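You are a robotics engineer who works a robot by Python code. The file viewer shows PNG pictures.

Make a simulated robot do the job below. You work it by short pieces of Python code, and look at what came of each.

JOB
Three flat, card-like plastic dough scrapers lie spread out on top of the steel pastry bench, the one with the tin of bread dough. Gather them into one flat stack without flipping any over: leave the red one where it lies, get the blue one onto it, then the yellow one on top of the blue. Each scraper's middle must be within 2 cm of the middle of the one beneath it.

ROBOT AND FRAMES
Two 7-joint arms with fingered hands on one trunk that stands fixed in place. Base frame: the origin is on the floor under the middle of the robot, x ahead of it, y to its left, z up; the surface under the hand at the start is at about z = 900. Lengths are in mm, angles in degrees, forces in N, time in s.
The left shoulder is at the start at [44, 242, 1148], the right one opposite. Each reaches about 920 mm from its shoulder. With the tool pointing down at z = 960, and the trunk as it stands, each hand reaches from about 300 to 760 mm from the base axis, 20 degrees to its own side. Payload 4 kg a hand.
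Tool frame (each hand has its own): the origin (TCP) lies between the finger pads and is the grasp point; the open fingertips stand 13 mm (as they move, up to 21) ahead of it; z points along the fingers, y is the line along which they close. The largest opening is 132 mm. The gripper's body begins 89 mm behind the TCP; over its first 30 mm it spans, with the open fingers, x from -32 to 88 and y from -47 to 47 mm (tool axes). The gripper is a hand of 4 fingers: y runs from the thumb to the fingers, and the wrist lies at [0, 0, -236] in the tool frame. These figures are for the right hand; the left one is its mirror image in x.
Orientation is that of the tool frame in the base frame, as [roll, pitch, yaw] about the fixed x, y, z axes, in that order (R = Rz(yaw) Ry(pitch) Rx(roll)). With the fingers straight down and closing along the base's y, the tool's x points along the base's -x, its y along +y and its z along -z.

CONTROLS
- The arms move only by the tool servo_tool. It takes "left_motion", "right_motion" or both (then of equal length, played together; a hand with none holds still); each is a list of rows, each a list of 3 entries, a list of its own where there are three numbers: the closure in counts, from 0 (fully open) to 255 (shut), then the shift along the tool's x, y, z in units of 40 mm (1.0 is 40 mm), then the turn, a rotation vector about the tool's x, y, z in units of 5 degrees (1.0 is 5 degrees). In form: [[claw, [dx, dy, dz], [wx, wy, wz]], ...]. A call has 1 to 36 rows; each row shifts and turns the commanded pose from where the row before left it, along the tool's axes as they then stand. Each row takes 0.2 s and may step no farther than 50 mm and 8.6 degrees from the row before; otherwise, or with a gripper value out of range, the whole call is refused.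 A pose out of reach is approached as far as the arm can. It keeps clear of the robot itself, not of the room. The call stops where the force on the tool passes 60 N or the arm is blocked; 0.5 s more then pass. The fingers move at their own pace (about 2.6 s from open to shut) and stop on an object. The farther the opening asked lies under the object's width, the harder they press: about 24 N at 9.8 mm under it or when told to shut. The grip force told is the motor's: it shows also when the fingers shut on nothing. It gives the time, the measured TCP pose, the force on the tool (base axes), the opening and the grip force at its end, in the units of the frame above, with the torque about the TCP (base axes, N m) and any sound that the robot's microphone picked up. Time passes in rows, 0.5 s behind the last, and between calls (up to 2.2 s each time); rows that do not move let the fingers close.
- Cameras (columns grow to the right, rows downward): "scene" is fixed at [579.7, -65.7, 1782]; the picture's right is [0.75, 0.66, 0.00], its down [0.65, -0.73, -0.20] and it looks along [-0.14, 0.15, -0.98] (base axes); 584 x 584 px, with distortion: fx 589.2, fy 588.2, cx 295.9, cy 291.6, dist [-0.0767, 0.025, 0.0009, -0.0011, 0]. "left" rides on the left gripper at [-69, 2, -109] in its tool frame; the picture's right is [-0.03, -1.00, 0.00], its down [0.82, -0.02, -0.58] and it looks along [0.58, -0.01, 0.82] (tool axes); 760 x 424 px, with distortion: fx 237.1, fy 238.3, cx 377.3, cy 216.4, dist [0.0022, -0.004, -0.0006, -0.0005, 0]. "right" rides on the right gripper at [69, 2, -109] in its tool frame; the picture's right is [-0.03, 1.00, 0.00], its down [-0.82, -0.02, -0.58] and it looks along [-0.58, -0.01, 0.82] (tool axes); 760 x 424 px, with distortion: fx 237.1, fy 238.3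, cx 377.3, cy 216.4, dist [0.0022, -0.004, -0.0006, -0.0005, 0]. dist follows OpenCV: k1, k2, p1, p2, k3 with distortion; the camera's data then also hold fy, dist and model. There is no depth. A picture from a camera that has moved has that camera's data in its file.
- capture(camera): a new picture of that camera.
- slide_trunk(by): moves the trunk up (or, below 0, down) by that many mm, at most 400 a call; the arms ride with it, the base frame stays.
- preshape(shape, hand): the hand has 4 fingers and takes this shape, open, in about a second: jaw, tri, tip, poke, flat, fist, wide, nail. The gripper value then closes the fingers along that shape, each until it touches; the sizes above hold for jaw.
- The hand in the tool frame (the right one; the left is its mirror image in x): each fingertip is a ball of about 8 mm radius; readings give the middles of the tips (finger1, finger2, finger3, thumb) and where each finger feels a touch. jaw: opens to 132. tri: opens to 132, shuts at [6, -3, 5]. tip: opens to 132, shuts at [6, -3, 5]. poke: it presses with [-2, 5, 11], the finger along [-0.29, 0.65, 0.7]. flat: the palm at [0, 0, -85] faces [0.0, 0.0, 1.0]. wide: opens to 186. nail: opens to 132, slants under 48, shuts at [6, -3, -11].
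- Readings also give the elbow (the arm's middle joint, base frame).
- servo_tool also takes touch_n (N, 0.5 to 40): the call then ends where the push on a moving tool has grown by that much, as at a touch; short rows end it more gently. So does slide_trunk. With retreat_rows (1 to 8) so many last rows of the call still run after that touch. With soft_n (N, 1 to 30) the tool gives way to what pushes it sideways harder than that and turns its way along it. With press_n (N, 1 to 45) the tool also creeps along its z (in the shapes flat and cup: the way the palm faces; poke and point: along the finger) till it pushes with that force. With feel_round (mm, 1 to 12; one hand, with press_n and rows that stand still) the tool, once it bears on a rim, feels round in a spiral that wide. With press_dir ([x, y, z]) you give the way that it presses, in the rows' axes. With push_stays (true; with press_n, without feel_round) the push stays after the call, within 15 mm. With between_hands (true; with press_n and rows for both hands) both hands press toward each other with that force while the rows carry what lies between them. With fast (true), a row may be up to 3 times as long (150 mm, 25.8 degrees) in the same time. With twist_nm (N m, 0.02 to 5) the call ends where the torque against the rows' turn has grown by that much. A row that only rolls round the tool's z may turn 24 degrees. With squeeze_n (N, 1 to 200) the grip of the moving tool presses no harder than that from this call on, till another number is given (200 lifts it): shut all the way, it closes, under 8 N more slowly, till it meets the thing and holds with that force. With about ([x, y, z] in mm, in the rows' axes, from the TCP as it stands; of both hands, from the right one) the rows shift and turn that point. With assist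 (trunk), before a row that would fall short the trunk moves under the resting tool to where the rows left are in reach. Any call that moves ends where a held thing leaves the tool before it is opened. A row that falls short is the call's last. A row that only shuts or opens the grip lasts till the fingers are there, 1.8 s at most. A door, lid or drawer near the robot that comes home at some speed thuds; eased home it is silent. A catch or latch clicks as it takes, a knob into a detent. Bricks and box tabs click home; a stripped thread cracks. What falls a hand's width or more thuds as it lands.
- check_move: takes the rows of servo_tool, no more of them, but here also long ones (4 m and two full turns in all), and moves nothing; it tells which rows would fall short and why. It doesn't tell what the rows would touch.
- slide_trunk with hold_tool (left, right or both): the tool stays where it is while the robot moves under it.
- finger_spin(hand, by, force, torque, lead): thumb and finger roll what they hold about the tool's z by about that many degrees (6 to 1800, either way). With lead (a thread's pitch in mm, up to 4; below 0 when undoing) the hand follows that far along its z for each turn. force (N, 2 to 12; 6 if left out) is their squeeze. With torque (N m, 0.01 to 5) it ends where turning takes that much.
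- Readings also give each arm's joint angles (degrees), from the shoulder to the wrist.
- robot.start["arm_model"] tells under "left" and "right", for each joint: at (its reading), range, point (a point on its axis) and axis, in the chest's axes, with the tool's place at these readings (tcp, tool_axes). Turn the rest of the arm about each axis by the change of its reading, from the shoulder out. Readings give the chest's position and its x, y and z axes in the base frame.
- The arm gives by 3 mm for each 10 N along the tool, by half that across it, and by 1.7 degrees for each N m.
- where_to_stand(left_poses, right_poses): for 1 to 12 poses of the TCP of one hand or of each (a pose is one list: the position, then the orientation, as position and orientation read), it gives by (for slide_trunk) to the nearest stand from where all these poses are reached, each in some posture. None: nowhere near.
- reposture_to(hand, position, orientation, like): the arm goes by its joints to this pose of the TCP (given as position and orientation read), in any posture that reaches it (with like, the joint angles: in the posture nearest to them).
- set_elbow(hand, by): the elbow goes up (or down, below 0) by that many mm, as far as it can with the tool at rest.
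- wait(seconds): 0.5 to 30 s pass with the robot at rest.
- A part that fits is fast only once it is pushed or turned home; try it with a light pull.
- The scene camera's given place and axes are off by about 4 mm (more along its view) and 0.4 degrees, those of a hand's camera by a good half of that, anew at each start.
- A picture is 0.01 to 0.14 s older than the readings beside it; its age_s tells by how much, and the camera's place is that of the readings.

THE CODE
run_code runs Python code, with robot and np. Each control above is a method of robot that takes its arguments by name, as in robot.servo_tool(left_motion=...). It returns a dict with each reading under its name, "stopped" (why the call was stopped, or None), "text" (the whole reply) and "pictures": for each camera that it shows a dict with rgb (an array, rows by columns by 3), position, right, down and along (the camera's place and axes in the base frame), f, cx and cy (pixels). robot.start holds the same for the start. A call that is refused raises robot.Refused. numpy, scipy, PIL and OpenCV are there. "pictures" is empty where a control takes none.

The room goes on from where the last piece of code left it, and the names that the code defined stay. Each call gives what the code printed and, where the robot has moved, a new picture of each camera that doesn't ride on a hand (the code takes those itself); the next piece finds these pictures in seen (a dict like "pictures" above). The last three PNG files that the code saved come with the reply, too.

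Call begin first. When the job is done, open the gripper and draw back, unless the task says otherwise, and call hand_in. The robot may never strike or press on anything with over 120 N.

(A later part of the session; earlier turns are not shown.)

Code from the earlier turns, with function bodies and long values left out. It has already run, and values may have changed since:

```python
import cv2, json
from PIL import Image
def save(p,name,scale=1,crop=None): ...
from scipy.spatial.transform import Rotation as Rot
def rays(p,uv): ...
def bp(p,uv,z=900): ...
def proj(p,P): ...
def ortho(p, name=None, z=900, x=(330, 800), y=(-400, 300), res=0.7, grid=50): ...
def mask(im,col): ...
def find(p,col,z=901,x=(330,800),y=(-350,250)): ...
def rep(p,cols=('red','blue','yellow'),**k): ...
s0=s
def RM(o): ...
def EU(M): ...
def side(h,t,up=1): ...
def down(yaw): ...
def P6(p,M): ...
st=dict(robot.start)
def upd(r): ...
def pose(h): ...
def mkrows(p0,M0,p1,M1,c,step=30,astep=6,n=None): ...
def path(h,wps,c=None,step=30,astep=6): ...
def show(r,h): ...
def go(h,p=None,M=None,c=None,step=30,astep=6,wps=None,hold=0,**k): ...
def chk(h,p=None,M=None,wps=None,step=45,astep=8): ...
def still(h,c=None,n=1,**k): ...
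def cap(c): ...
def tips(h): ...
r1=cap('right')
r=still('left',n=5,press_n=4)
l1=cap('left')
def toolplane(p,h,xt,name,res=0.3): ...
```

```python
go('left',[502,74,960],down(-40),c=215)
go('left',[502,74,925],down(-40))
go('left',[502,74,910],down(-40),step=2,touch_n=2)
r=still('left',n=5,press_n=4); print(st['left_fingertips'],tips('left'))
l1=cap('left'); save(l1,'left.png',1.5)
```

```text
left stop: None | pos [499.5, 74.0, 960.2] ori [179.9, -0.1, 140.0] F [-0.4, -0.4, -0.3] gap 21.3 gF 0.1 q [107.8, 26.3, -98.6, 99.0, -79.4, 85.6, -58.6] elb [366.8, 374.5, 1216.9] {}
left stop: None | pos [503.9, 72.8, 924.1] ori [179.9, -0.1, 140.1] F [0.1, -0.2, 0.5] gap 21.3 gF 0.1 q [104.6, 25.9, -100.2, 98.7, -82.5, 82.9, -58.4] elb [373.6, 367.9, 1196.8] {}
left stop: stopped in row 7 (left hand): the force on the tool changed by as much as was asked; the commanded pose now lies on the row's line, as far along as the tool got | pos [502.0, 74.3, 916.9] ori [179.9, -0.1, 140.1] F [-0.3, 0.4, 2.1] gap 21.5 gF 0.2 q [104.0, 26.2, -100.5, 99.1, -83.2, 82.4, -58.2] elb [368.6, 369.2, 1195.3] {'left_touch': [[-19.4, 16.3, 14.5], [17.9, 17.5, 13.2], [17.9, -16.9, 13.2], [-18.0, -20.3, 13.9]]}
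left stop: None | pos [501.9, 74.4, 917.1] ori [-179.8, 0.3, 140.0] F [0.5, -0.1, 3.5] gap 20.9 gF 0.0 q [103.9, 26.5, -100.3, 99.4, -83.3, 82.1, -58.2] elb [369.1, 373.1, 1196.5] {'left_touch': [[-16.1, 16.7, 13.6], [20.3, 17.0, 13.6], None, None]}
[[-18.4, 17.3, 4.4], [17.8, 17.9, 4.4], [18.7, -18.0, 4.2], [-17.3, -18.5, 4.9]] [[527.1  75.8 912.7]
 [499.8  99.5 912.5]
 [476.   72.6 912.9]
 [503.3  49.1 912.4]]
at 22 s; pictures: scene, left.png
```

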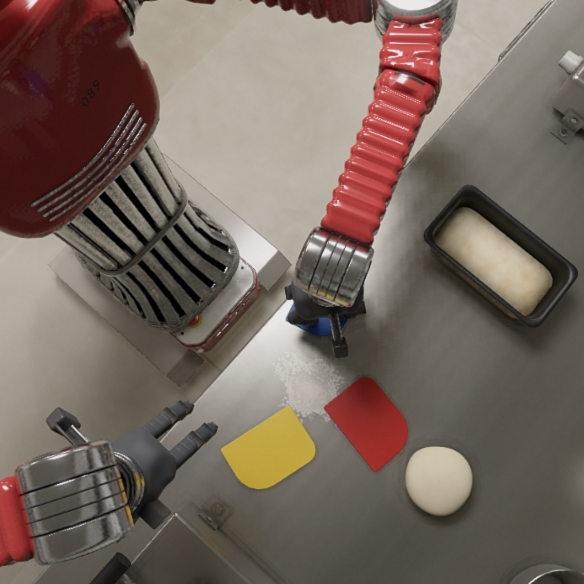

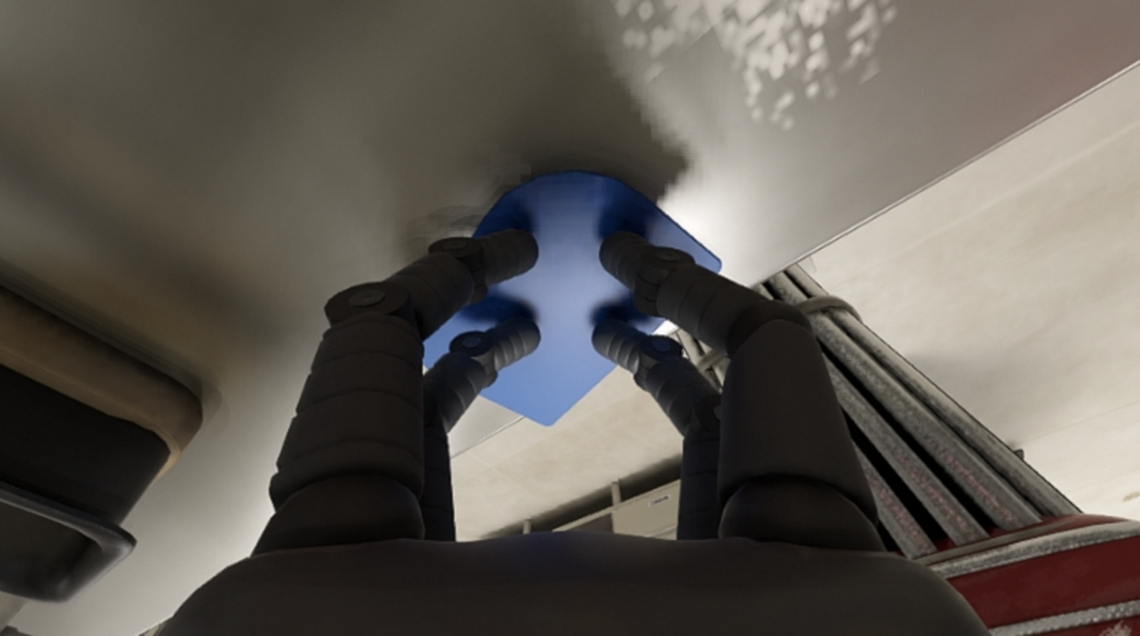

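```python
p,M=pose('left')
r=go('left',[504,105,p[2]],down(15),step=4,astep=3,press_n=4)
l1=cap('left'); save(l1,'left.png',1.5); ortho(l1,'ol.png',z=903,x=(400,600),y=(-20,220),res=0.3)
rep(cap('right'),z=903);
```

```text
left stop: None | pos [504.9, 104.1, 917.7] ori [179.9, -0.2, -165.2] F [-1.2, -0.2, 3.9] gap 21.3 gF 0.1 q [104.7, 30.3, -101.6, 100.6, -82.8, 82.1, -6.3] elb [361.9, 397.0, 1196.9] {'left_touch': [[-20.5, 16.9, 14.3], [15.6, 16.5, 13.8], [15.6, -17.3, 14.0], [-20.1, -20.9, 13.7]]}
red {'cen': [702.4, -49.5], 'area': 1215, 'rc': [701.9, -54.1], 'size': [64.5, 31.9], 'ang': 25.6} [[665.9, -53.6], [679.7, -82.4], [737.8, -54.6], [724.1, -25.8]]
blue {'cen': [491.0, 75.9], 'area': 6244, 'rc': [498.3, 82.6], 'size': [80.0, 119.9], 'ang': 14.9} [[444.2, 130.2], [475.1, 14.3], [552.4, 35.0], [521.5, 150.8]]
yellow {'cen': [586.3, -140.7], 'area': 9352, 'rc': [587.3, -142.3], 'size': [119.6, 84.3], 'ang': 73.7} [[530.1, -187.9], [611.1, -211.5], [644.6, -96.7], [563.6, -73.0]]
at 26 s; pictures: scene, left.png, ol.png
```

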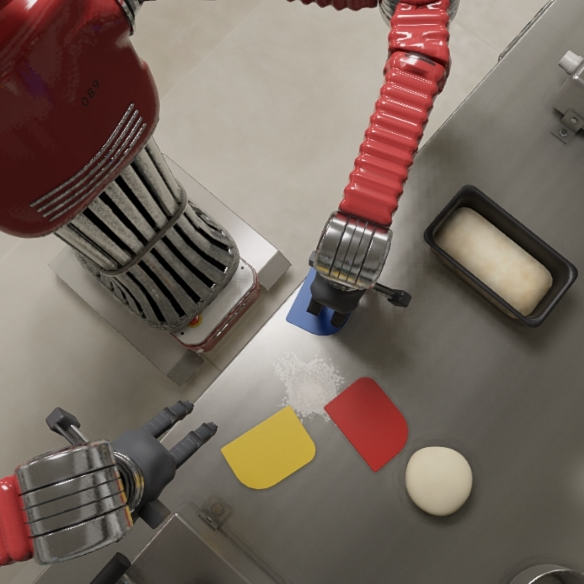

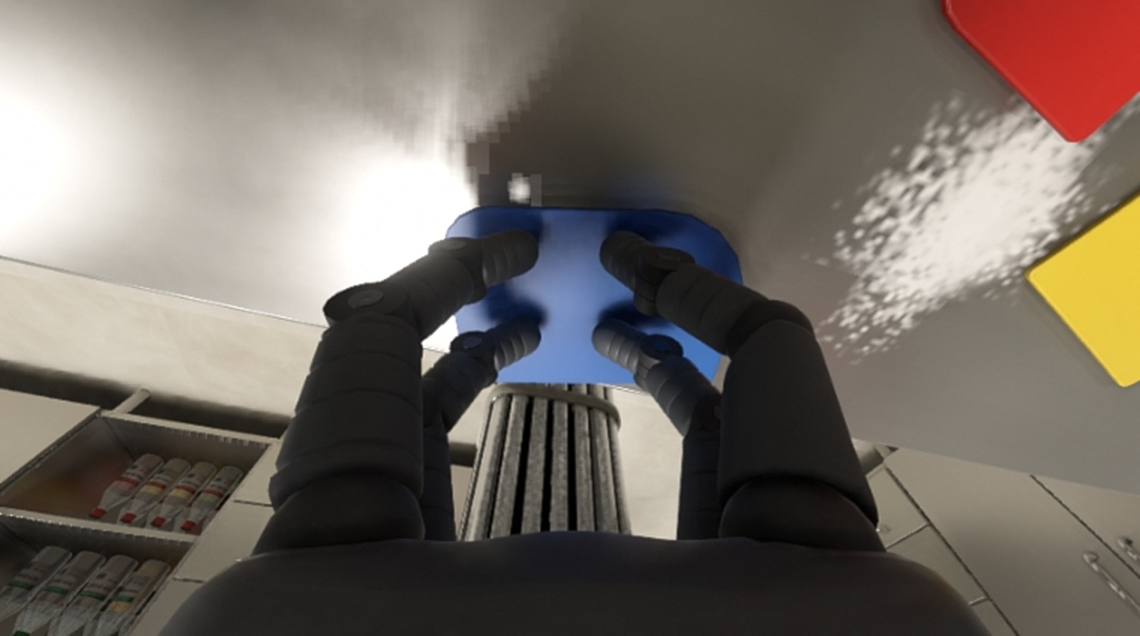

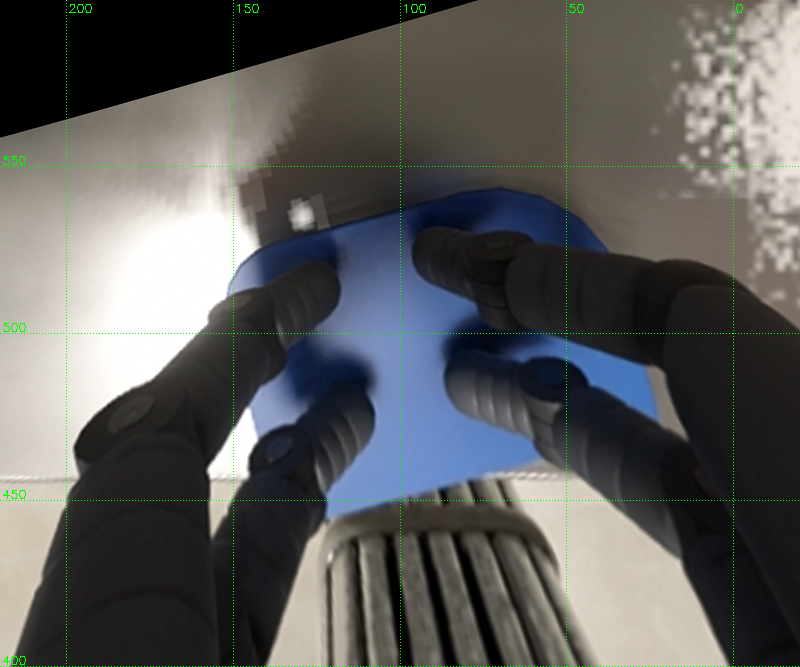

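```python
go('left',[505,104,945],down(15))
go('left',[600,125,945],down(0))
def probe(c,M=None,F=6):
    M=down(0) if M is None else M
    go('left',[600,125,930],M,c=c); still('left',n=2)
    go('left',[600,125,900],M,step=3,touch_n=2)
    r=still('left',n=4,press_n=F); print(st['left_fingertips'])
    p,_=pose('left')
    r=go('left',p+[12,0,0],M,step=2,press_n=F,hold=0)
    r=upd(robot.wait(seconds=1)); show(r,'left')
    go('left',[612,125,930],M)
    print()
probe(140); 
l1=cap('left'); toolplane(l1,'left',-18,'tp.png')
probe(90)
l1=cap('left'); toolplane(l1,'left',-18,'tp2.png')
```

```text
left stop: None | pos [504.4, 104.8, 943.1] ori [179.7, 0.2, -165.2] F [0.4, 0.1, -0.6] gap 21.3 gF 0.0 q [106.8, 30.6, -100.1, 100.8, -81.1, 84.4, -6.2] elb [360.8, 397.7, 1210.4] {}
left stop: None | pos [597.9, 124.5, 946.6] ori [-179.8, -0.2, -179.9] F [0.4, -0.2, 0.4] gap 21.3 gF 0.1 q [103.9, 25.0, -98.3, 77.7, -81.0, 87.2, -38.0] elb [373.3, 362.5, 1193.0] {}
left stop: None | pos [601.8, 125.3, 930.2] ori [-179.9, 0.0, -179.9] F [0.1, 0.1, -0.3] gap 40.6 gF 0.0 q [102.4, 24.7, -98.9, 77.3, -82.2, 85.7, -38.1] elb [376.2, 361.9, 1188.0] {}
left stop: None | pos [601.8, 125.3, 930.2] ori [-179.9, 0.0, -179.9] F [0.1, 0.2, 0.9] gap 58.9 gF 0.1 q [102.4, 24.7, -98.9, 77.4, -82.2, 85.7, -38.0] elb [376.2, 361.9, 1188.0] {}
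left stop: stopped in row 7 (left hand): the force on the tool changed by as much as was asked; the commanded pose now lies on the row's line, as far along as the tool got | pos [600.5, 126.1, 914.4] ori [-179.9, 0.0, -179.9] F [1.1, 0.0, -0.2] gap 59.3 gF 0.1 q [101.2, 25.0, -99.3, 77.7, -83.2, 84.5, -37.8] elb [375.0, 366.0, 1178.8] {}
left stop: None | pos [601.1, 126.7, 913.8] ori [-180.0, 0.0, -179.9] F [0.5, -0.3, 7.5] gap 58.9 gF 0.1 q [101.1, 24.9, -99.3, 77.7, -83.3, 84.4, -37.8] elb [375.0, 366.0, 1178.8] {'left_touch': [[-17.6, 38.4, 14.3], [18.8, 39.0, 14.4], [19.4, -37.3, 14.2], None]}
[[-18.5, 37.6, 5.1], [18.0, 37.3, 5.2], [18.6, -37.5, 5.0], [-17.8, -37.4, 5.6]]
left stop: None | pos [612.3, 125.5, 914.4] ori [-180.0, 0.1, -179.8] F [-1.3, 0.4, 6.6] gap 59.1 gF 0.0 q [100.8, 23.4, -99.2, 74.0, -83.2, 84.8, -39.9] elb [377.6, 355.1, 1181.6] {'left_touch': [[-17.5, 38.9, 15.9], None, [19.4, -37.9, 15.1], None]}
left stop: None | pos [612.4, 125.8, 914.3] ori [-180.0, 0.0, -179.8] F [-1.6, 1.0, 5.2] gap 59.1 gF 0.1 q [100.7, 23.4, -99.1, 74.0, -83.2, 84.8, -40.0] elb [377.9, 354.4, 1178.8] {'left_touch': [[-18.6, 39.4, 15.4], [19.1, 39.3, 15.2], [19.1, -39.2, 14.7], None]}
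left stop: None | pos [614.6, 125.7, 926.7] ori [-179.9, 0.0, 179.7] F [-0.7, -0.3, -0.3] gap 59.2 gF 0.0 q [101.8, 23.3, -98.5, 73.9, -82.5, 86.0, -40.5] elb [377.2, 352.0, 1184.6] {}

left stop: None | pos [598.2, 125.9, 932.9] ori [179.7, 0.3, -179.8] F [0.1, -0.2, 0.1] gap 78.5 gF 0.1 q [102.5, 25.2, -98.6, 78.8, -82.9, 85.9, -37.0] elb [373.1, 362.9, 1187.7] {}
left stop: None | pos [598.3, 125.9, 932.5] ori [179.6, 0.3, -179.8] F [-0.5, -0.2, -0.8] gap 83.3 gF 0.1 q [102.5, 25.2, -98.6, 78.6, -82.9, 86.0, -37.1] elb [374.0, 366.7, 1190.8] {}
left stop: stopped in row 8 (left hand): the force on the tool changed by as much as was asked; the commanded pose now lies on the row's line, as far along as the tool got | pos [599.0, 125.0, 913.4] ori [-180.0, 0.0, -179.9] F [-0.4, -0.4, 0.0] gap 83.4 gF 0.1 q [100.9, 24.9, -98.9, 77.9, -83.4, 84.9, -37.5] elb [378.3, 365.6, 1179.5] {}
left stop: None | pos [599.3, 124.0, 913.6] ori [-179.9, 0.1, -179.9] F [0.5, -0.2, 7.8] gap 83.3 gF 0.1 q [100.8, 24.9, -98.8, 77.9, -83.6, 84.7, -37.5] elb [378.3, 365.6, 1179.5] {'left_touch': [[-18.5, 54.0, 14.1], [19.5, 53.1, 14.1], [17.9, -53.3, 13.6], None]}
[[-17.6, 51.1, 5.1], [17.9, 50.5, 5.5], [17.8, -50.2, 4.8], [-17.7, -50.0, 5.0]]
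left stop: None | pos [610.5, 123.5, 913.8] ori [-179.9, -0.1, -179.9] F [-2.1, -0.1, 5.8] gap 85.3 gF 0.0 q [100.4, 23.4, -98.7, 74.2, -83.3, 85.1, -39.7] elb [378.6, 354.2, 1174.5] {'left_touch': [[-19.9, 53.4, 13.7], [16.8, 52.8, 14.4], [17.2, -54.1, 13.1], None]}
left stop: None | pos [611.0, 123.4, 914.0] ori [179.8, -0.2, 179.8] F [-0.7, -0.6, 7.1] gap 86.0 gF 0.1 q [100.5, 23.3, -98.7, 74.2, -83.5, 85.2, -40.0] elb [380.7, 353.5, 1178.3] {'left_touch': [[-18.8, 54.0, 13.7], None, [18.4, -54.1, 14.6], None]}
left stop: None | pos [611.5, 126.4, 927.7] ori [-179.7, 0.3, -179.7] F [0.4, 0.5, -0.3] gap 84.5 gF 0.1 q [101.5, 23.8, -98.1, 74.6, -83.0, 85.9, -39.6] elb [377.1, 353.6, 1182.4] {}
at 42 s; pictures: scene, tp.png, tp2.png
```

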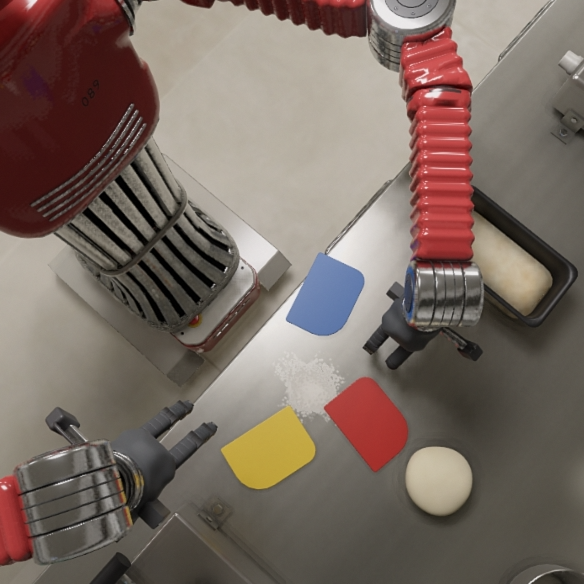

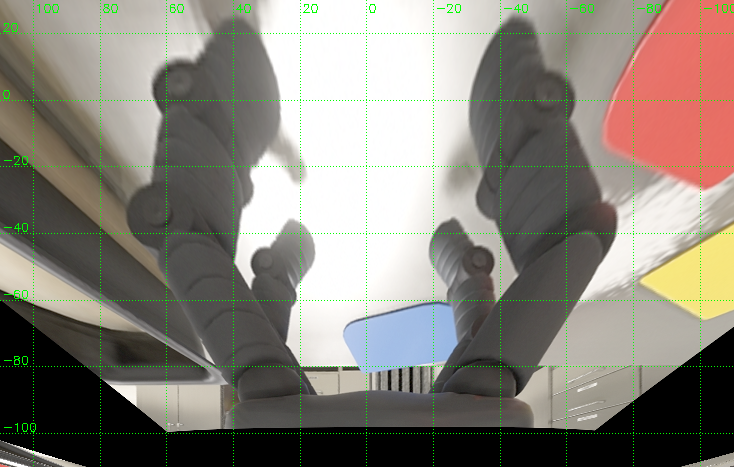

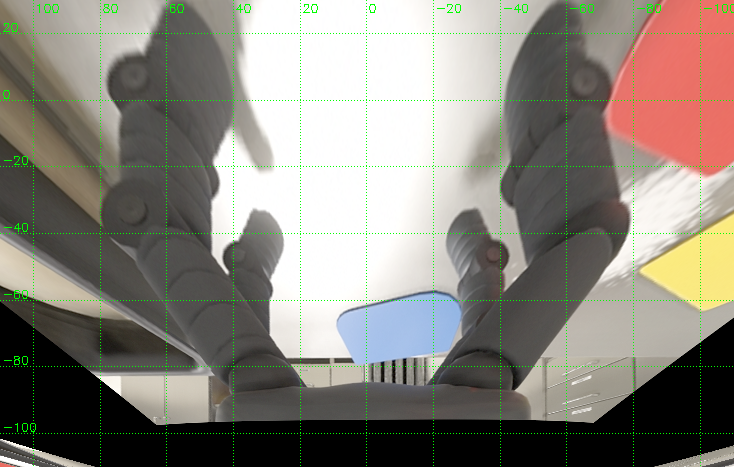

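```python
go('left',[600,100,1000],down(0),c=0)
still('left',n=3)
from scipy.optimize import least_squares
def sdf(q,Lh,Wh,r1,r2):
    # q: card frame, q0 along normal (straight edge at -Wh), q1 along length (+ = small-radius end)
    r=np.where(q[:,0]>0,np.where(q[:,1]>0,r1,r2),2.0)
    r=np.where((q[:,0]<=0)&(q[:,1]<0)&(q[:,0]>Wh-r2),r2,r)
    d=np.abs(q)-np.array([Wh,Lh])+r[:,None]
    return np.linalg.norm(np.maximum(d,0),axis=1)+np.minimum(d.max(1),0)-r
def tocard(P,c,a):
    a=np.radians(a); return (P-c)@np.array([[np.cos(a),-np.sin(a)],[np.sin(a),np.cos(a)]])
l1=cap('left'); sc=cap('scene')
for p,col,a0 in((l1,'yellow',-16),(l1,'blue',15),(s0,'red',80),(s0,'blue',15),(s0,'yellow',-16)):
    f=find(p,col,z=903)
    o=least_squares(lambda v:sdf(tocard(f['pts'],v[:2],v[2]),*v[3:]),[*f['rc'],a0,60,42.5,22,38],loss='soft_l1')
    print(col,o.x.round(1))
ortho(l1,'ol.png',z=903,x=(400,650),y=(-220,220),res=0.4);
```

```text
left stop: None | pos [602.8, 100.3, 999.7] ori [179.8, -0.1, 179.7] F [0.0, -1.5, 1.3] gap 130.7 gF 0.0 q [107.0, 20.7, -94.9, 73.1, -79.1, 92.8, -38.1] elb [377.5, 337.4, 1217.9] {}
left stop: None | pos [603.1, 100.5, 999.8] ori [179.9, -0.1, 179.8] F [0.9, 0.9, 0.5] gap 131.6 gF 0.0 q [107.0, 20.8, -94.9, 73.1, -79.1, 92.8, -38.1] elb [377.5, 337.4, 1217.9] {}
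yellow [ 584.6 -136.2  -16.5   59.6   41.7   20.7   39.7]
blue [497.5  88.1  15.2  58.   39.6  56.6  32.7]
red [669.3  -1.6  79.7  59.4  42.   20.2  40. ]
blue [499.4  95.7  15.3  58.6  41.   18.6  39.4]
yellow [ 587.8 -131.6  -16.1   59.4   41.6   18.7   40.8]
at 44 s; pictures: scene, ol.png
```

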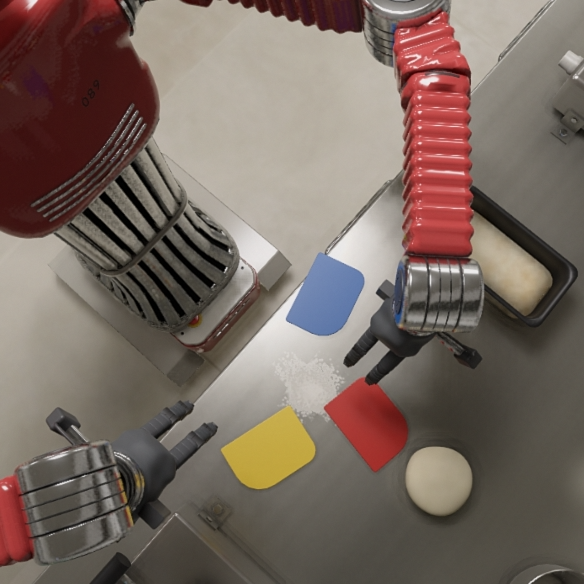

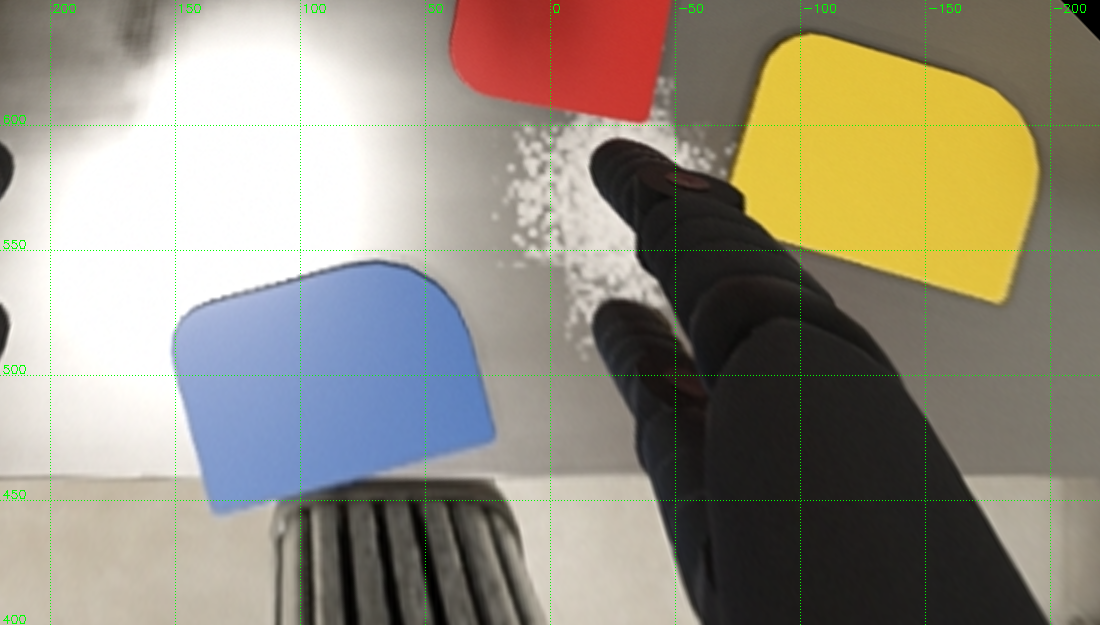

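```python
def fine(h,p,M,tol=0.8,n=3):
    for i in range(n):
        q,N=pose(h)
        if np.linalg.norm(q-np.array(p))<tol and np.degrees(Rot.from_matrix(N.T@M).magnitude())<0.4: break
        go(h,p,M,step=4,hold=1)
go('left',[488,85,950],down(15.2))
go('left',[488,85,922],down(15.2),step=8,hold=1)
fine('left',[488,85,922],down(15.2))
l1=cap('left'); save(l1,'left.png',1.5)
def overlay(p,h,name,z=903,x=(400,600),y=(-20,220),res=0.3):
    ortho(p,name,z=z,x=x,y=y,res=res); im=np.array(Image.open(name))
    for t in tips(h): cv2.circle(im,(int((y[1]-t[1])/res),int((x[1]-t[0])/res)),int(8/res),(255,0,255),1)
    Image.fromarray(im).save(name)
overlay(l1,'left','ol.png')
```

```text
left stop: None | pos [487.8, 83.7, 949.6] ori [-180.0, 0.1, -165.1] F [-0.2, -0.2, 0.1] gap 131.6 gF 0.0 q [106.4, 28.9, -97.7, 103.4, -81.2, 85.6, -1.6] elb [360.4, 389.9, 1208.1] {}
left stop: None | pos [485.0, 84.3, 921.7] ori [179.9, 0.0, -164.5] F [-0.7, -0.2, 0.5] gap 131.6 gF 0.1 q [104.0, 29.2, -99.1, 103.8, -83.7, 83.7, -0.9] elb [362.9, 386.4, 1194.4] {}
left stop: None | pos [489.3, 85.4, 922.5] ori [179.9, 0.0, -164.5] F [1.0, 0.0, -0.4] gap 131.6 gF 0.0 q [104.0, 29.0, -99.0, 103.2, -83.6, 83.8, -1.4] elb [363.0, 386.4, 1195.4] {}
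left stop: None | pos [486.2, 84.9, 922.4] ori [179.9, -0.1, -165.1] F [-0.2, -0.2, -0.5] gap 131.6 gF 0.0 q [103.9, 29.0, -99.0, 103.4, -83.6, 83.7, -1.6] elb [362.8, 388.2, 1193.9] {}
left stop: None | pos [489.3, 86.1, 921.1] ori [179.9, -0.1, -165.1] F [-0.4, 0.5, -0.4] gap 131.6 gF 0.1 q [103.8, 29.0, -99.0, 103.1, -83.7, 83.7, -2.0] elb [362.8, 388.2, 1193.9] {}
at 49 s; pictures: scene, left.png, ol.png
```

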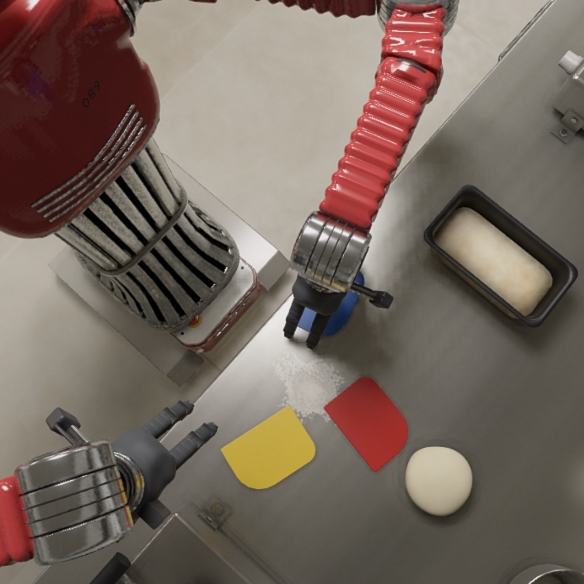

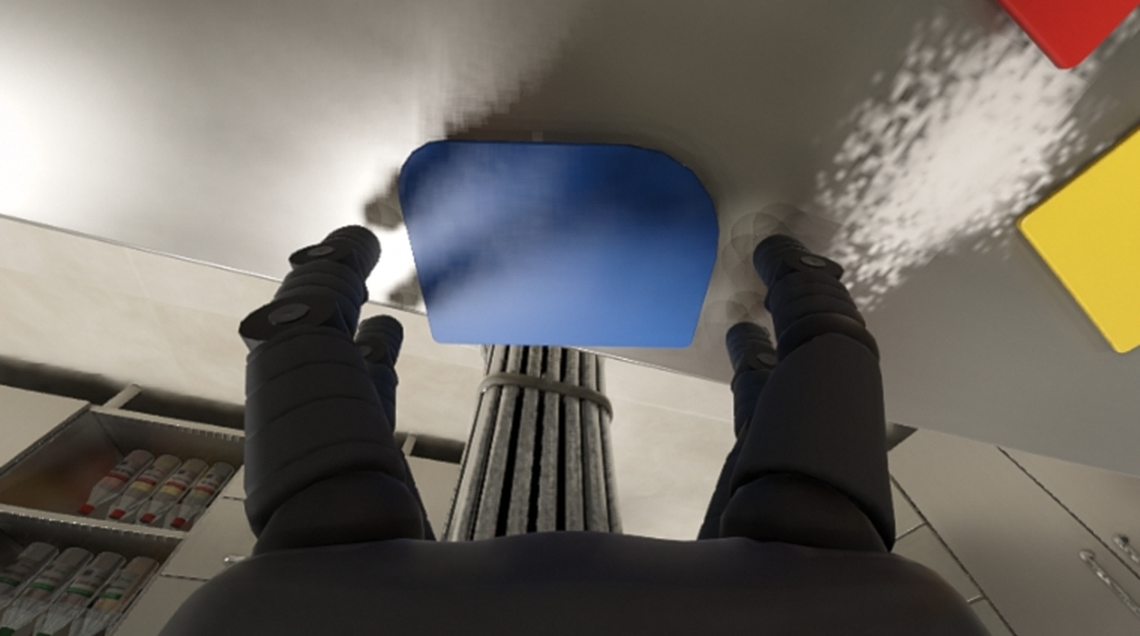

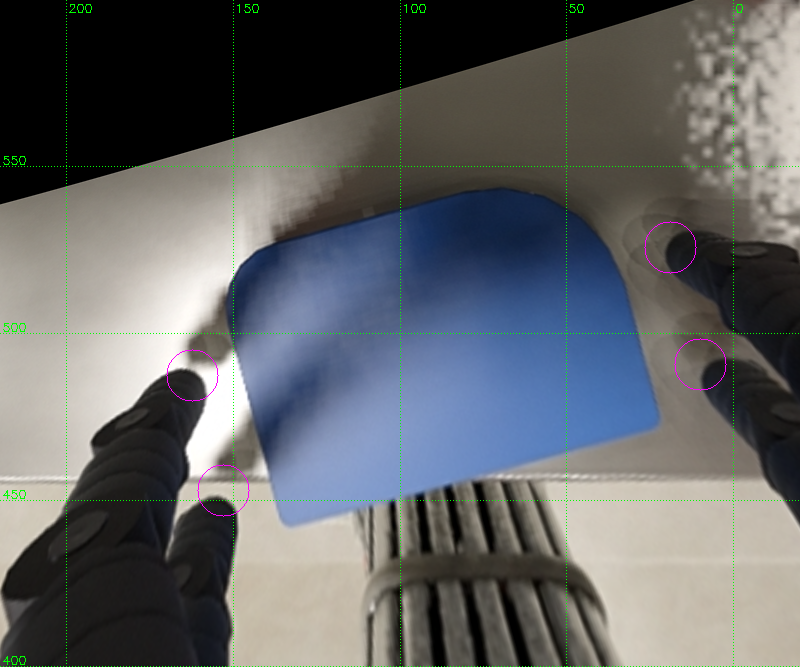

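```python
p,M=pose('left')
go('left',[p[0],p[1],905],M,step=2,touch_n=2)
still('left',n=3,press_n=3)
r=still('left',c=60,n=8,press_n=3,squeeze_n=6); print(st['left_fingertips'])
r=upd(robot.wait(seconds=0.5)); show(r,'left')
l1=cap('left'); save(l1,'left.png',1.5)
```

```text
left stop: stopped in row 7 (left hand): the force on the tool changed by as much as was asked; the commanded pose now lies on the row's line, as far along as the tool got | pos [489.2, 85.0, 913.0] ori [179.9, 0.0, -165.0] F [-0.3, 0.1, 0.1] gap 131.6 gF 0.1 q [103.0, 28.9, -99.4, 103.1, -84.6, 83.1, -1.7] elb [365.5, 386.7, 1188.5] {}
left stop: None | pos [488.4, 86.1, 911.9] ori [-180.0, 0.0, -165.1] F [0.7, -0.2, 4.3] gap 131.9 gF 0.0 q [102.9, 28.9, -99.4, 103.1, -84.7, 82.9, -1.8] elb [365.5, 386.7, 1188.5] {'left_touch': [[-17.8, 74.7, 12.1], [17.8, 75.5, 12.2], [17.4, -74.1, 12.3], [-17.5, -73.2, 11.8]]}
left stop: None | pos [489.2, 86.5, 916.1] ori [179.9, 0.0, -165.0] F [-0.5, 0.4, 1.9] gap 99.2 gF 0.8 q [103.2, 28.9, -99.2, 103.1, -84.4, 83.3, -1.8] elb [365.7, 389.4, 1191.3] {'left_touch': [[-17.0, 55.3, 13.0], [18.7, 56.3, 13.4], [19.3, -61.4, 13.1], [-17.9, -60.7, 12.4]]}
[[-17.2, 56.0, 6.2], [18.3, 54.8, 5.8], [17.7, -58.2, 5.4], [-17.9, -60.1, 5.8]]
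left stop: None | pos [489.3, 86.1, 916.0] ori [179.9, 0.0, -165.1] F [1.1, -1.0, 2.7] gap 100.4 gF 0.8 q [103.2, 28.8, -99.2, 103.0, -84.3, 83.4, -1.9] elb [364.4, 385.7, 1189.8] {'left_touch': [[-18.9, 56.2, 13.2], [17.9, 56.1, 12.9], [17.8, -56.4, 13.1], [-17.8, -60.0, 13.0]]}
at 54 s; pictures: scene, left.png
```

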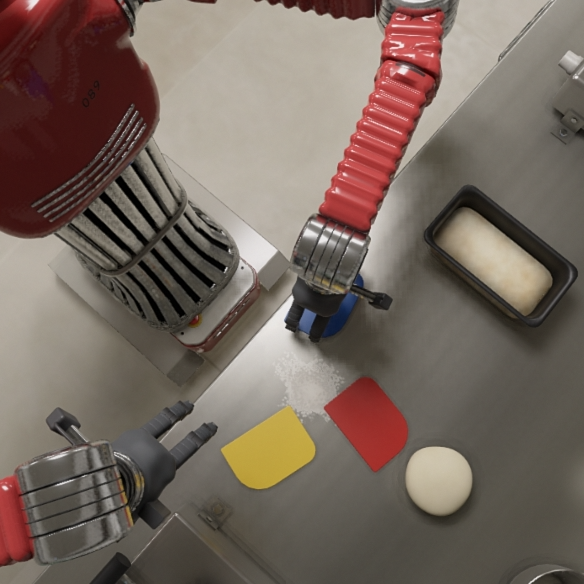

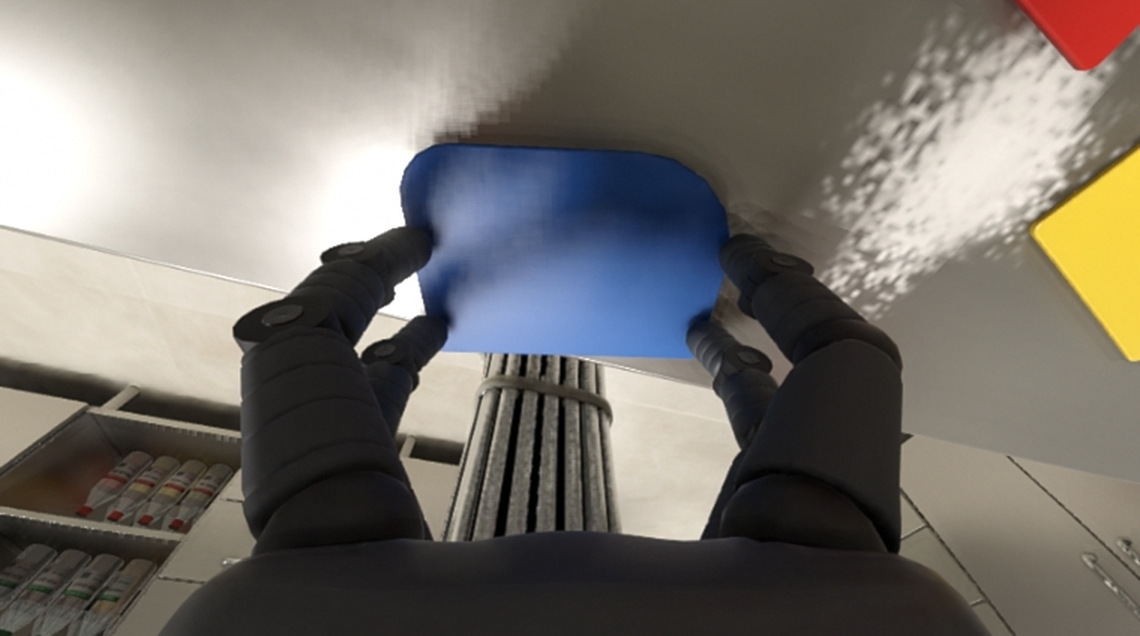

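```python
p,M=pose('left')
r=go('left',p+[12,12,0],M,step=2,press_n=4)
l1=cap('left'); save(l1,'left.png',1.5); overlay(l1,'left','ol.png')
```

```text
left stop: None | pos [500.4, 96.0, 915.6] ori [179.9, 0.0, -165.1] F [-1.0, -0.7, 5.0] gap 100.3 gF 0.5 q [103.0, 29.9, -99.2, 101.3, -84.3, 83.6, -4.5] elb [361.2, 391.2, 1185.3] {'left_touch': [[-18.1, 55.8, 13.6], [18.0, 57.6, 13.0], [17.9, -56.4, 13.3], [-18.0, -58.9, 13.0]]}
at 56 s; pictures: scene, left.png, ol.png
```

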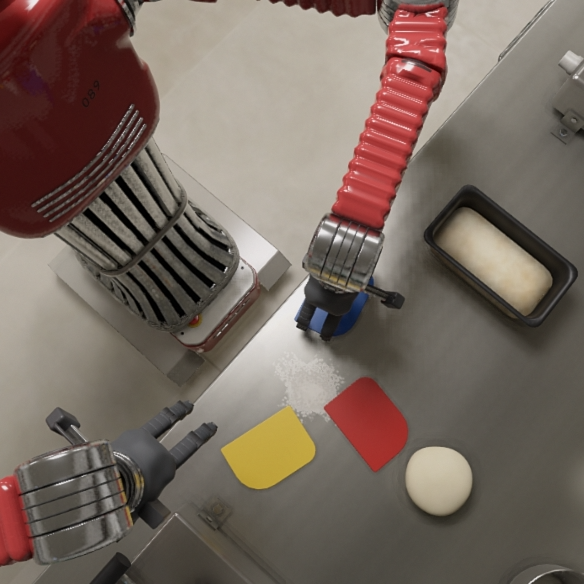

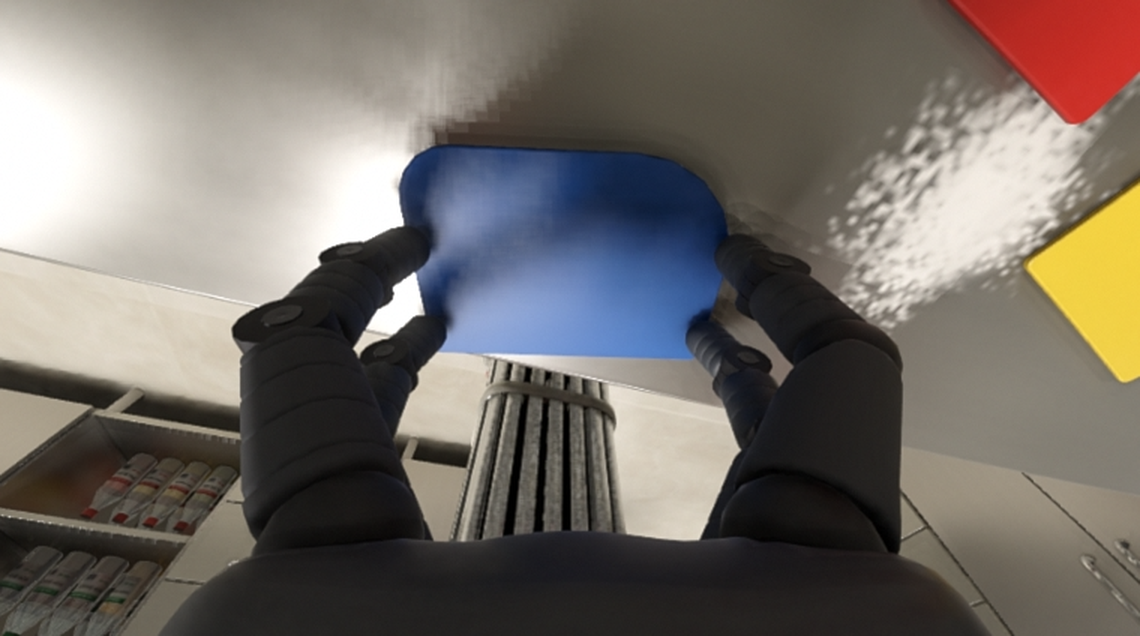

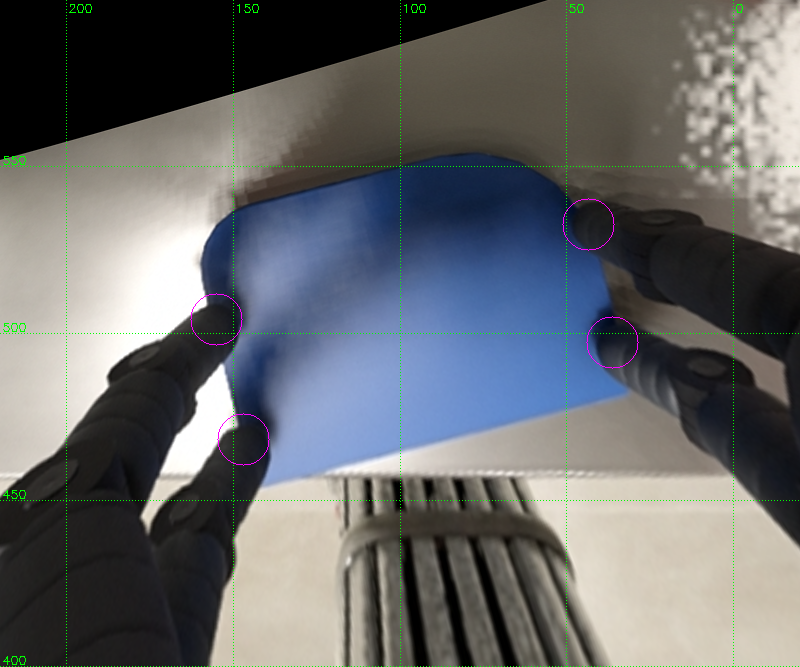

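```python
p,M=pose('left')
def nv(a): return np.array([np.cos(np.radians(a)),np.sin(np.radians(a))])
wps=[]
for a,c in((25,[525,112]),(45,[535,125]),(70,[535,130])):
    q=np.array(c)-10.5*nv(a); wps.append(([q[0],q[1],p[2]],down(a)))
chk('left',wps=wps)
r=go('left',wps=wps,step=3,astep=2.5,press_n=4)
l1=cap('left'); save(l1,'left.png',1.5); overlay(l1,'left','ol.png',x=(420,620),y=(10,250))
```

```text
every row is in reach
left fingertips at the last pose, as now bent (base frame): [[485.0, 157.0, 908.0], [472.0, 123.0, 908.0], [579.0, 85.0, 910.0], [594.0, 118.0, 908.0]]
left stop: None | pos [532.5, 121.1, 916.5] ori [-180.0, -0.3, -109.9] F [-0.1, 0.2, 5.2] gap 98.0 gF 1.2 q [102.9, 31.2, -99.7, 95.8, -83.9, 83.3, 43.8] elb [359.6, 398.8, 1186.5] {'left_touch': [[-17.5, 54.8, 11.8], [21.2, 59.6, 13.1], [13.6, -60.6, 12.7], [-17.6, -58.5, 12.8]]}
at 62 s; pictures: scene, left.png, ol.png
```

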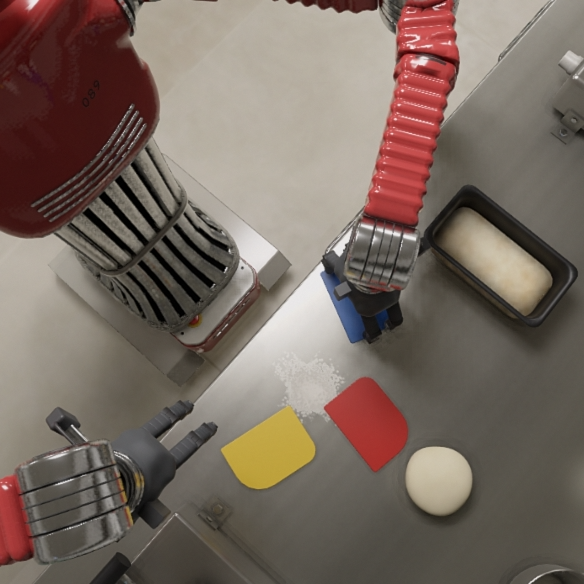

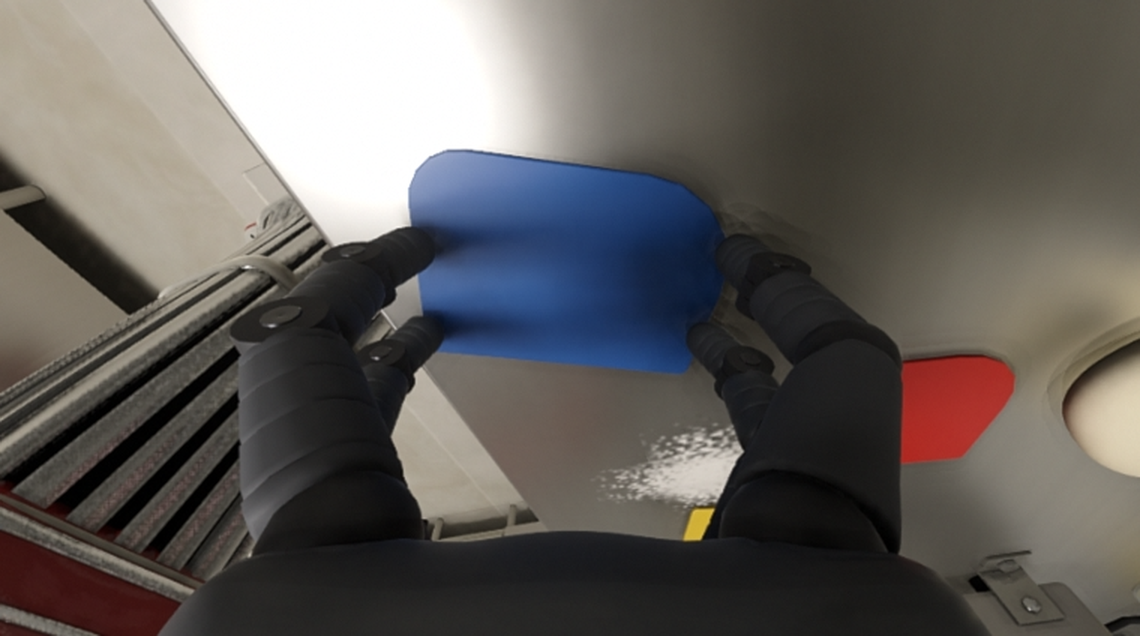

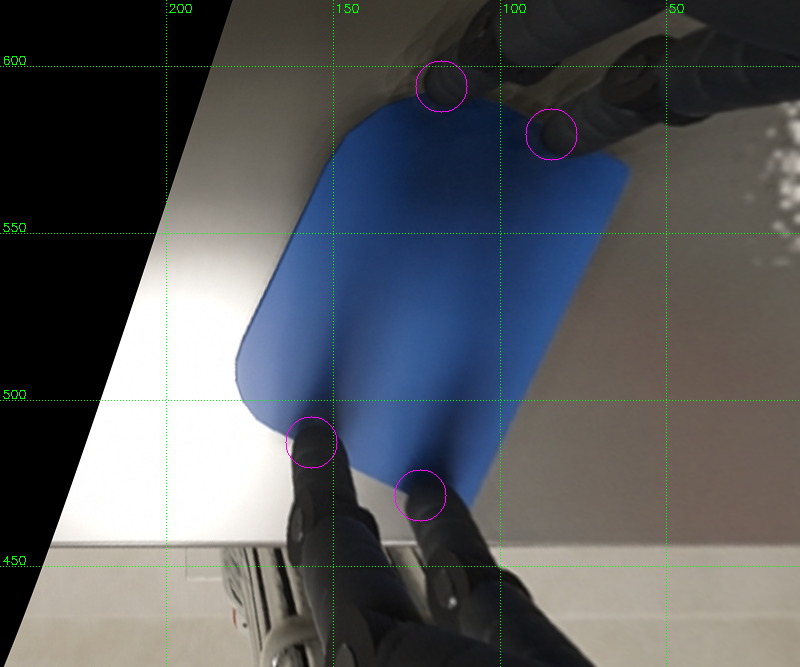

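```python
p,M=pose('left')
go('left',p+[0,0,20],M,step=5)
still('left',c=0,n=3)
go('left',[528,115,960],down(65),hold=1)
def fit(p,col,z=903,a0=None,**k):
    f=find(p,col,z=z,**k); best=None
    for a in ([a0] if a0 is not None else range(0,360,30)):
        o=least_squares(lambda v:sdf(tocard(f['pts'],v[:2],v[2]),59.6,42,20,40),[*f['rc'],a],loss='cauchy',f_scale=1.0)
        if best is None or o.cost<best.cost: best=o
    d=sdf(tocard(f['pts'],best.x[:2],best.x[2]),59.6,42,20,40)
    print(col,'centre/angle',best.x.round(1),'inliers',round(float((abs(d)<1.5).mean()),2),'area',f['area'])
    return best.x
l1=cap('left'); b=fit(l1,'blue'); overlay(l1,'left','ol.png',x=(420,620),y=(10,250))
```

```text
left stop: stopped in row 4 (left hand): the held thing left the tool; the commanded pose is now the measured one | pos [531.1, 120.4, 924.2] ori [-180.0, -0.3, -109.9] F [-0.3, -0.5, -1.0] gap 100.1 gF 0.0 q [103.5, 31.3, -99.2, 96.0, -83.3, 84.2, 44.0] elb [362.4, 400.3, 1189.8] {}
left stop: None | pos [530.9, 120.4, 924.3] ori [-180.0, -0.3, -109.9] F [-0.9, 0.6, 0.6] gap 131.9 gF 0.0 q [103.5, 31.3, -99.2, 96.0, -83.3, 84.2, 44.0] elb [362.4, 400.3, 1189.8] {}
left stop: None | pos [528.6, 115.4, 959.7] ori [-179.8, 0.0, -114.9] F [0.5, -0.3, 0.2] gap 131.9 gF 0.1 q [106.2, 30.6, -97.0, 95.8, -81.0, 87.6, 39.5] elb [356.2, 394.6, 1202.8] {}
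blue centre/angle [533.  123.   65.4] inliers 0.69 area 9021
at 65 s; pictures: scene, ol.png
```

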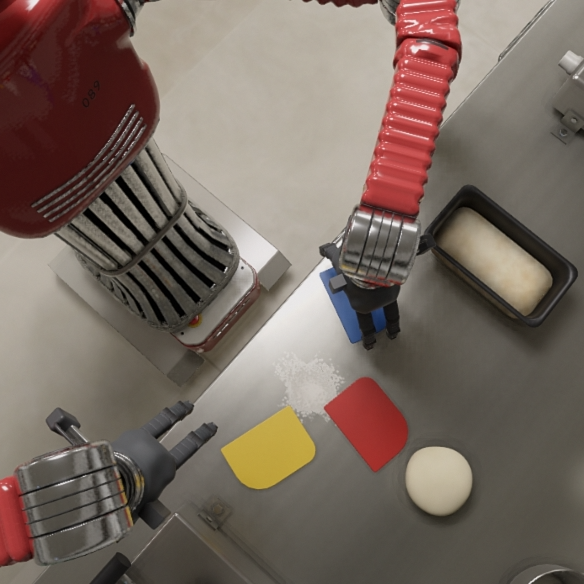

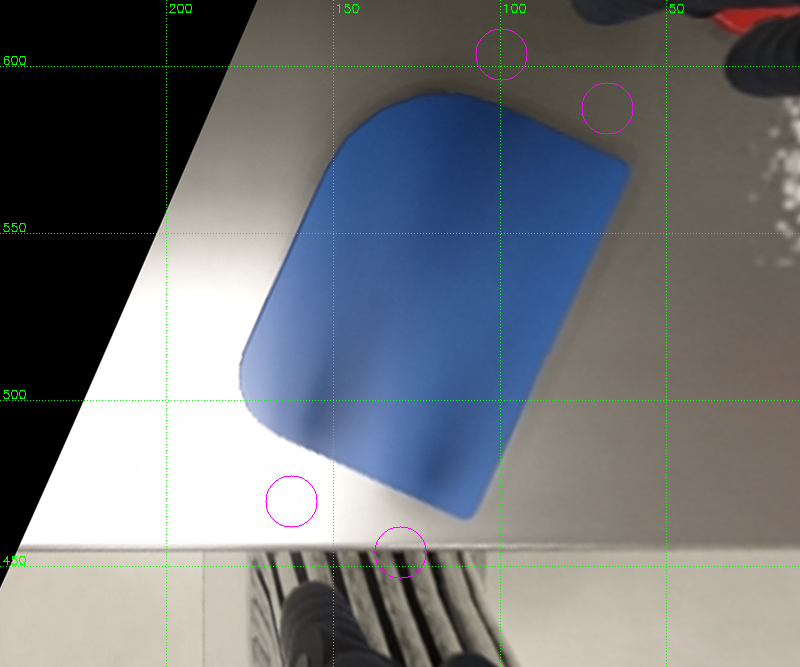

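```python
go('left',[528.4,113.5,920],down(65.4),step=10,hold=1)
p,M=pose('left')
go('left',[p[0],p[1],905],M,step=2,touch_n=2)
still('left',n=4,press_n=4)
r=still('left',c=38,n=3); print(st['left_fingertips'])
r=upd(robot.wait(seconds=0.5)); show(r,'left')
la=cap('left'); save(la,'left.png',2.5,(200,60,560,290))
p,M=pose('left')
r=go('left',p+[0,0,8],M,step=2); print(st['left_fingertips'])
lb=cap('left'); save(lb,'left2.png',2.5,(200,60,560,290))
```

```text
left stop: None | pos [530.1, 114.0, 920.1] ori [-179.8, 0.0, -114.9] F [-0.1, -0.3, -0.3] gap 131.9 gF 0.0 q [102.8, 30.3, -98.6, 96.1, -84.2, 84.5, 40.1] elb [363.5, 391.3, 1187.0] {}
left stop: stopped in row 6 (left hand): the force on the tool changed by as much as was asked; the commanded pose now lies on the row's line, as far along as the tool got | pos [527.5, 112.6, 913.2] ori [-179.9, 0.0, -114.9] F [1.3, 0.2, 1.9] gap 131.9 gF 0.1 q [102.1, 30.5, -99.0, 96.5, -84.9, 83.9, 40.5] elb [360.1, 396.6, 1182.3] {'left_touch': [[-18.2, 73.6, 12.7], [17.4, 73.4, 13.2], None, [-18.7, -73.9, 12.9]]}
left stop: None | pos [527.4, 113.6, 911.8] ori [-179.8, 0.0, -114.9] F [1.4, -0.4, 5.1] gap 131.5 gF 0.1 q [102.0, 30.6, -99.0, 96.7, -85.0, 83.8, 40.5] elb [360.8, 396.4, 1185.3] {'left_touch': [[-17.5, 74.7, 12.1], [18.5, 73.4, 11.6], [17.6, -73.7, 11.9], [-18.4, -74.0, 11.8]]}
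left stop: None | pos [526.6, 112.7, 912.3] ori [-179.9, 0.0, -114.9] F [-0.4, -0.2, 7.9] gap 116.9 gF 5.0 q [102.1, 30.5, -98.9, 96.4, -84.9, 83.9, 40.4] elb [363.2, 395.7, 1179.4] {'left_touch': [[-17.7, 71.1, 12.3], [18.5, 67.5, 11.8], [19.1, -65.9, 11.6], [-18.4, -66.7, 13.6]]}
[[-18.2, 65.8, 5.1], [17.9, 65.2, 5.2], [18.1, -64.5, 4.7], [-18.0, -67.0, 5.9]]
left stop: None | pos [526.8, 113.5, 913.1] ori [-180.0, 0.2, -114.8] F [-1.7, 0.2, 7.1] gap 113.1 gF 4.8 q [102.1, 30.4, -98.9, 96.3, -84.7, 84.0, 40.3] elb [365.3, 396.4, 1182.5] {'left_touch': [[-17.5, 62.4, 11.3], [18.3, 60.0, 9.4], [17.5, -60.2, 10.9], [-17.5, -60.1, 11.0]]}
left stop: stopped in row 4 (left hand): the held thing left the tool; the commanded pose is now the measured one | pos [527.9, 114.0, 914.9] ori [179.9, 0.1, -114.8] F [-0.5, -0.1, 0.8] gap 112.4 gF 0.2 q [102.2, 30.5, -98.7, 96.2, -84.5, 84.3, 40.2] elb [365.3, 396.4, 1182.5] {}
[[-17.6, 63.7, 5.1], [18.0, 64.5, 4.7], [17.1, -64.9, 5.0], [-17.6, -64.0, 5.1]]
at 73 s; pictures: scene, left.png, left2.png
```

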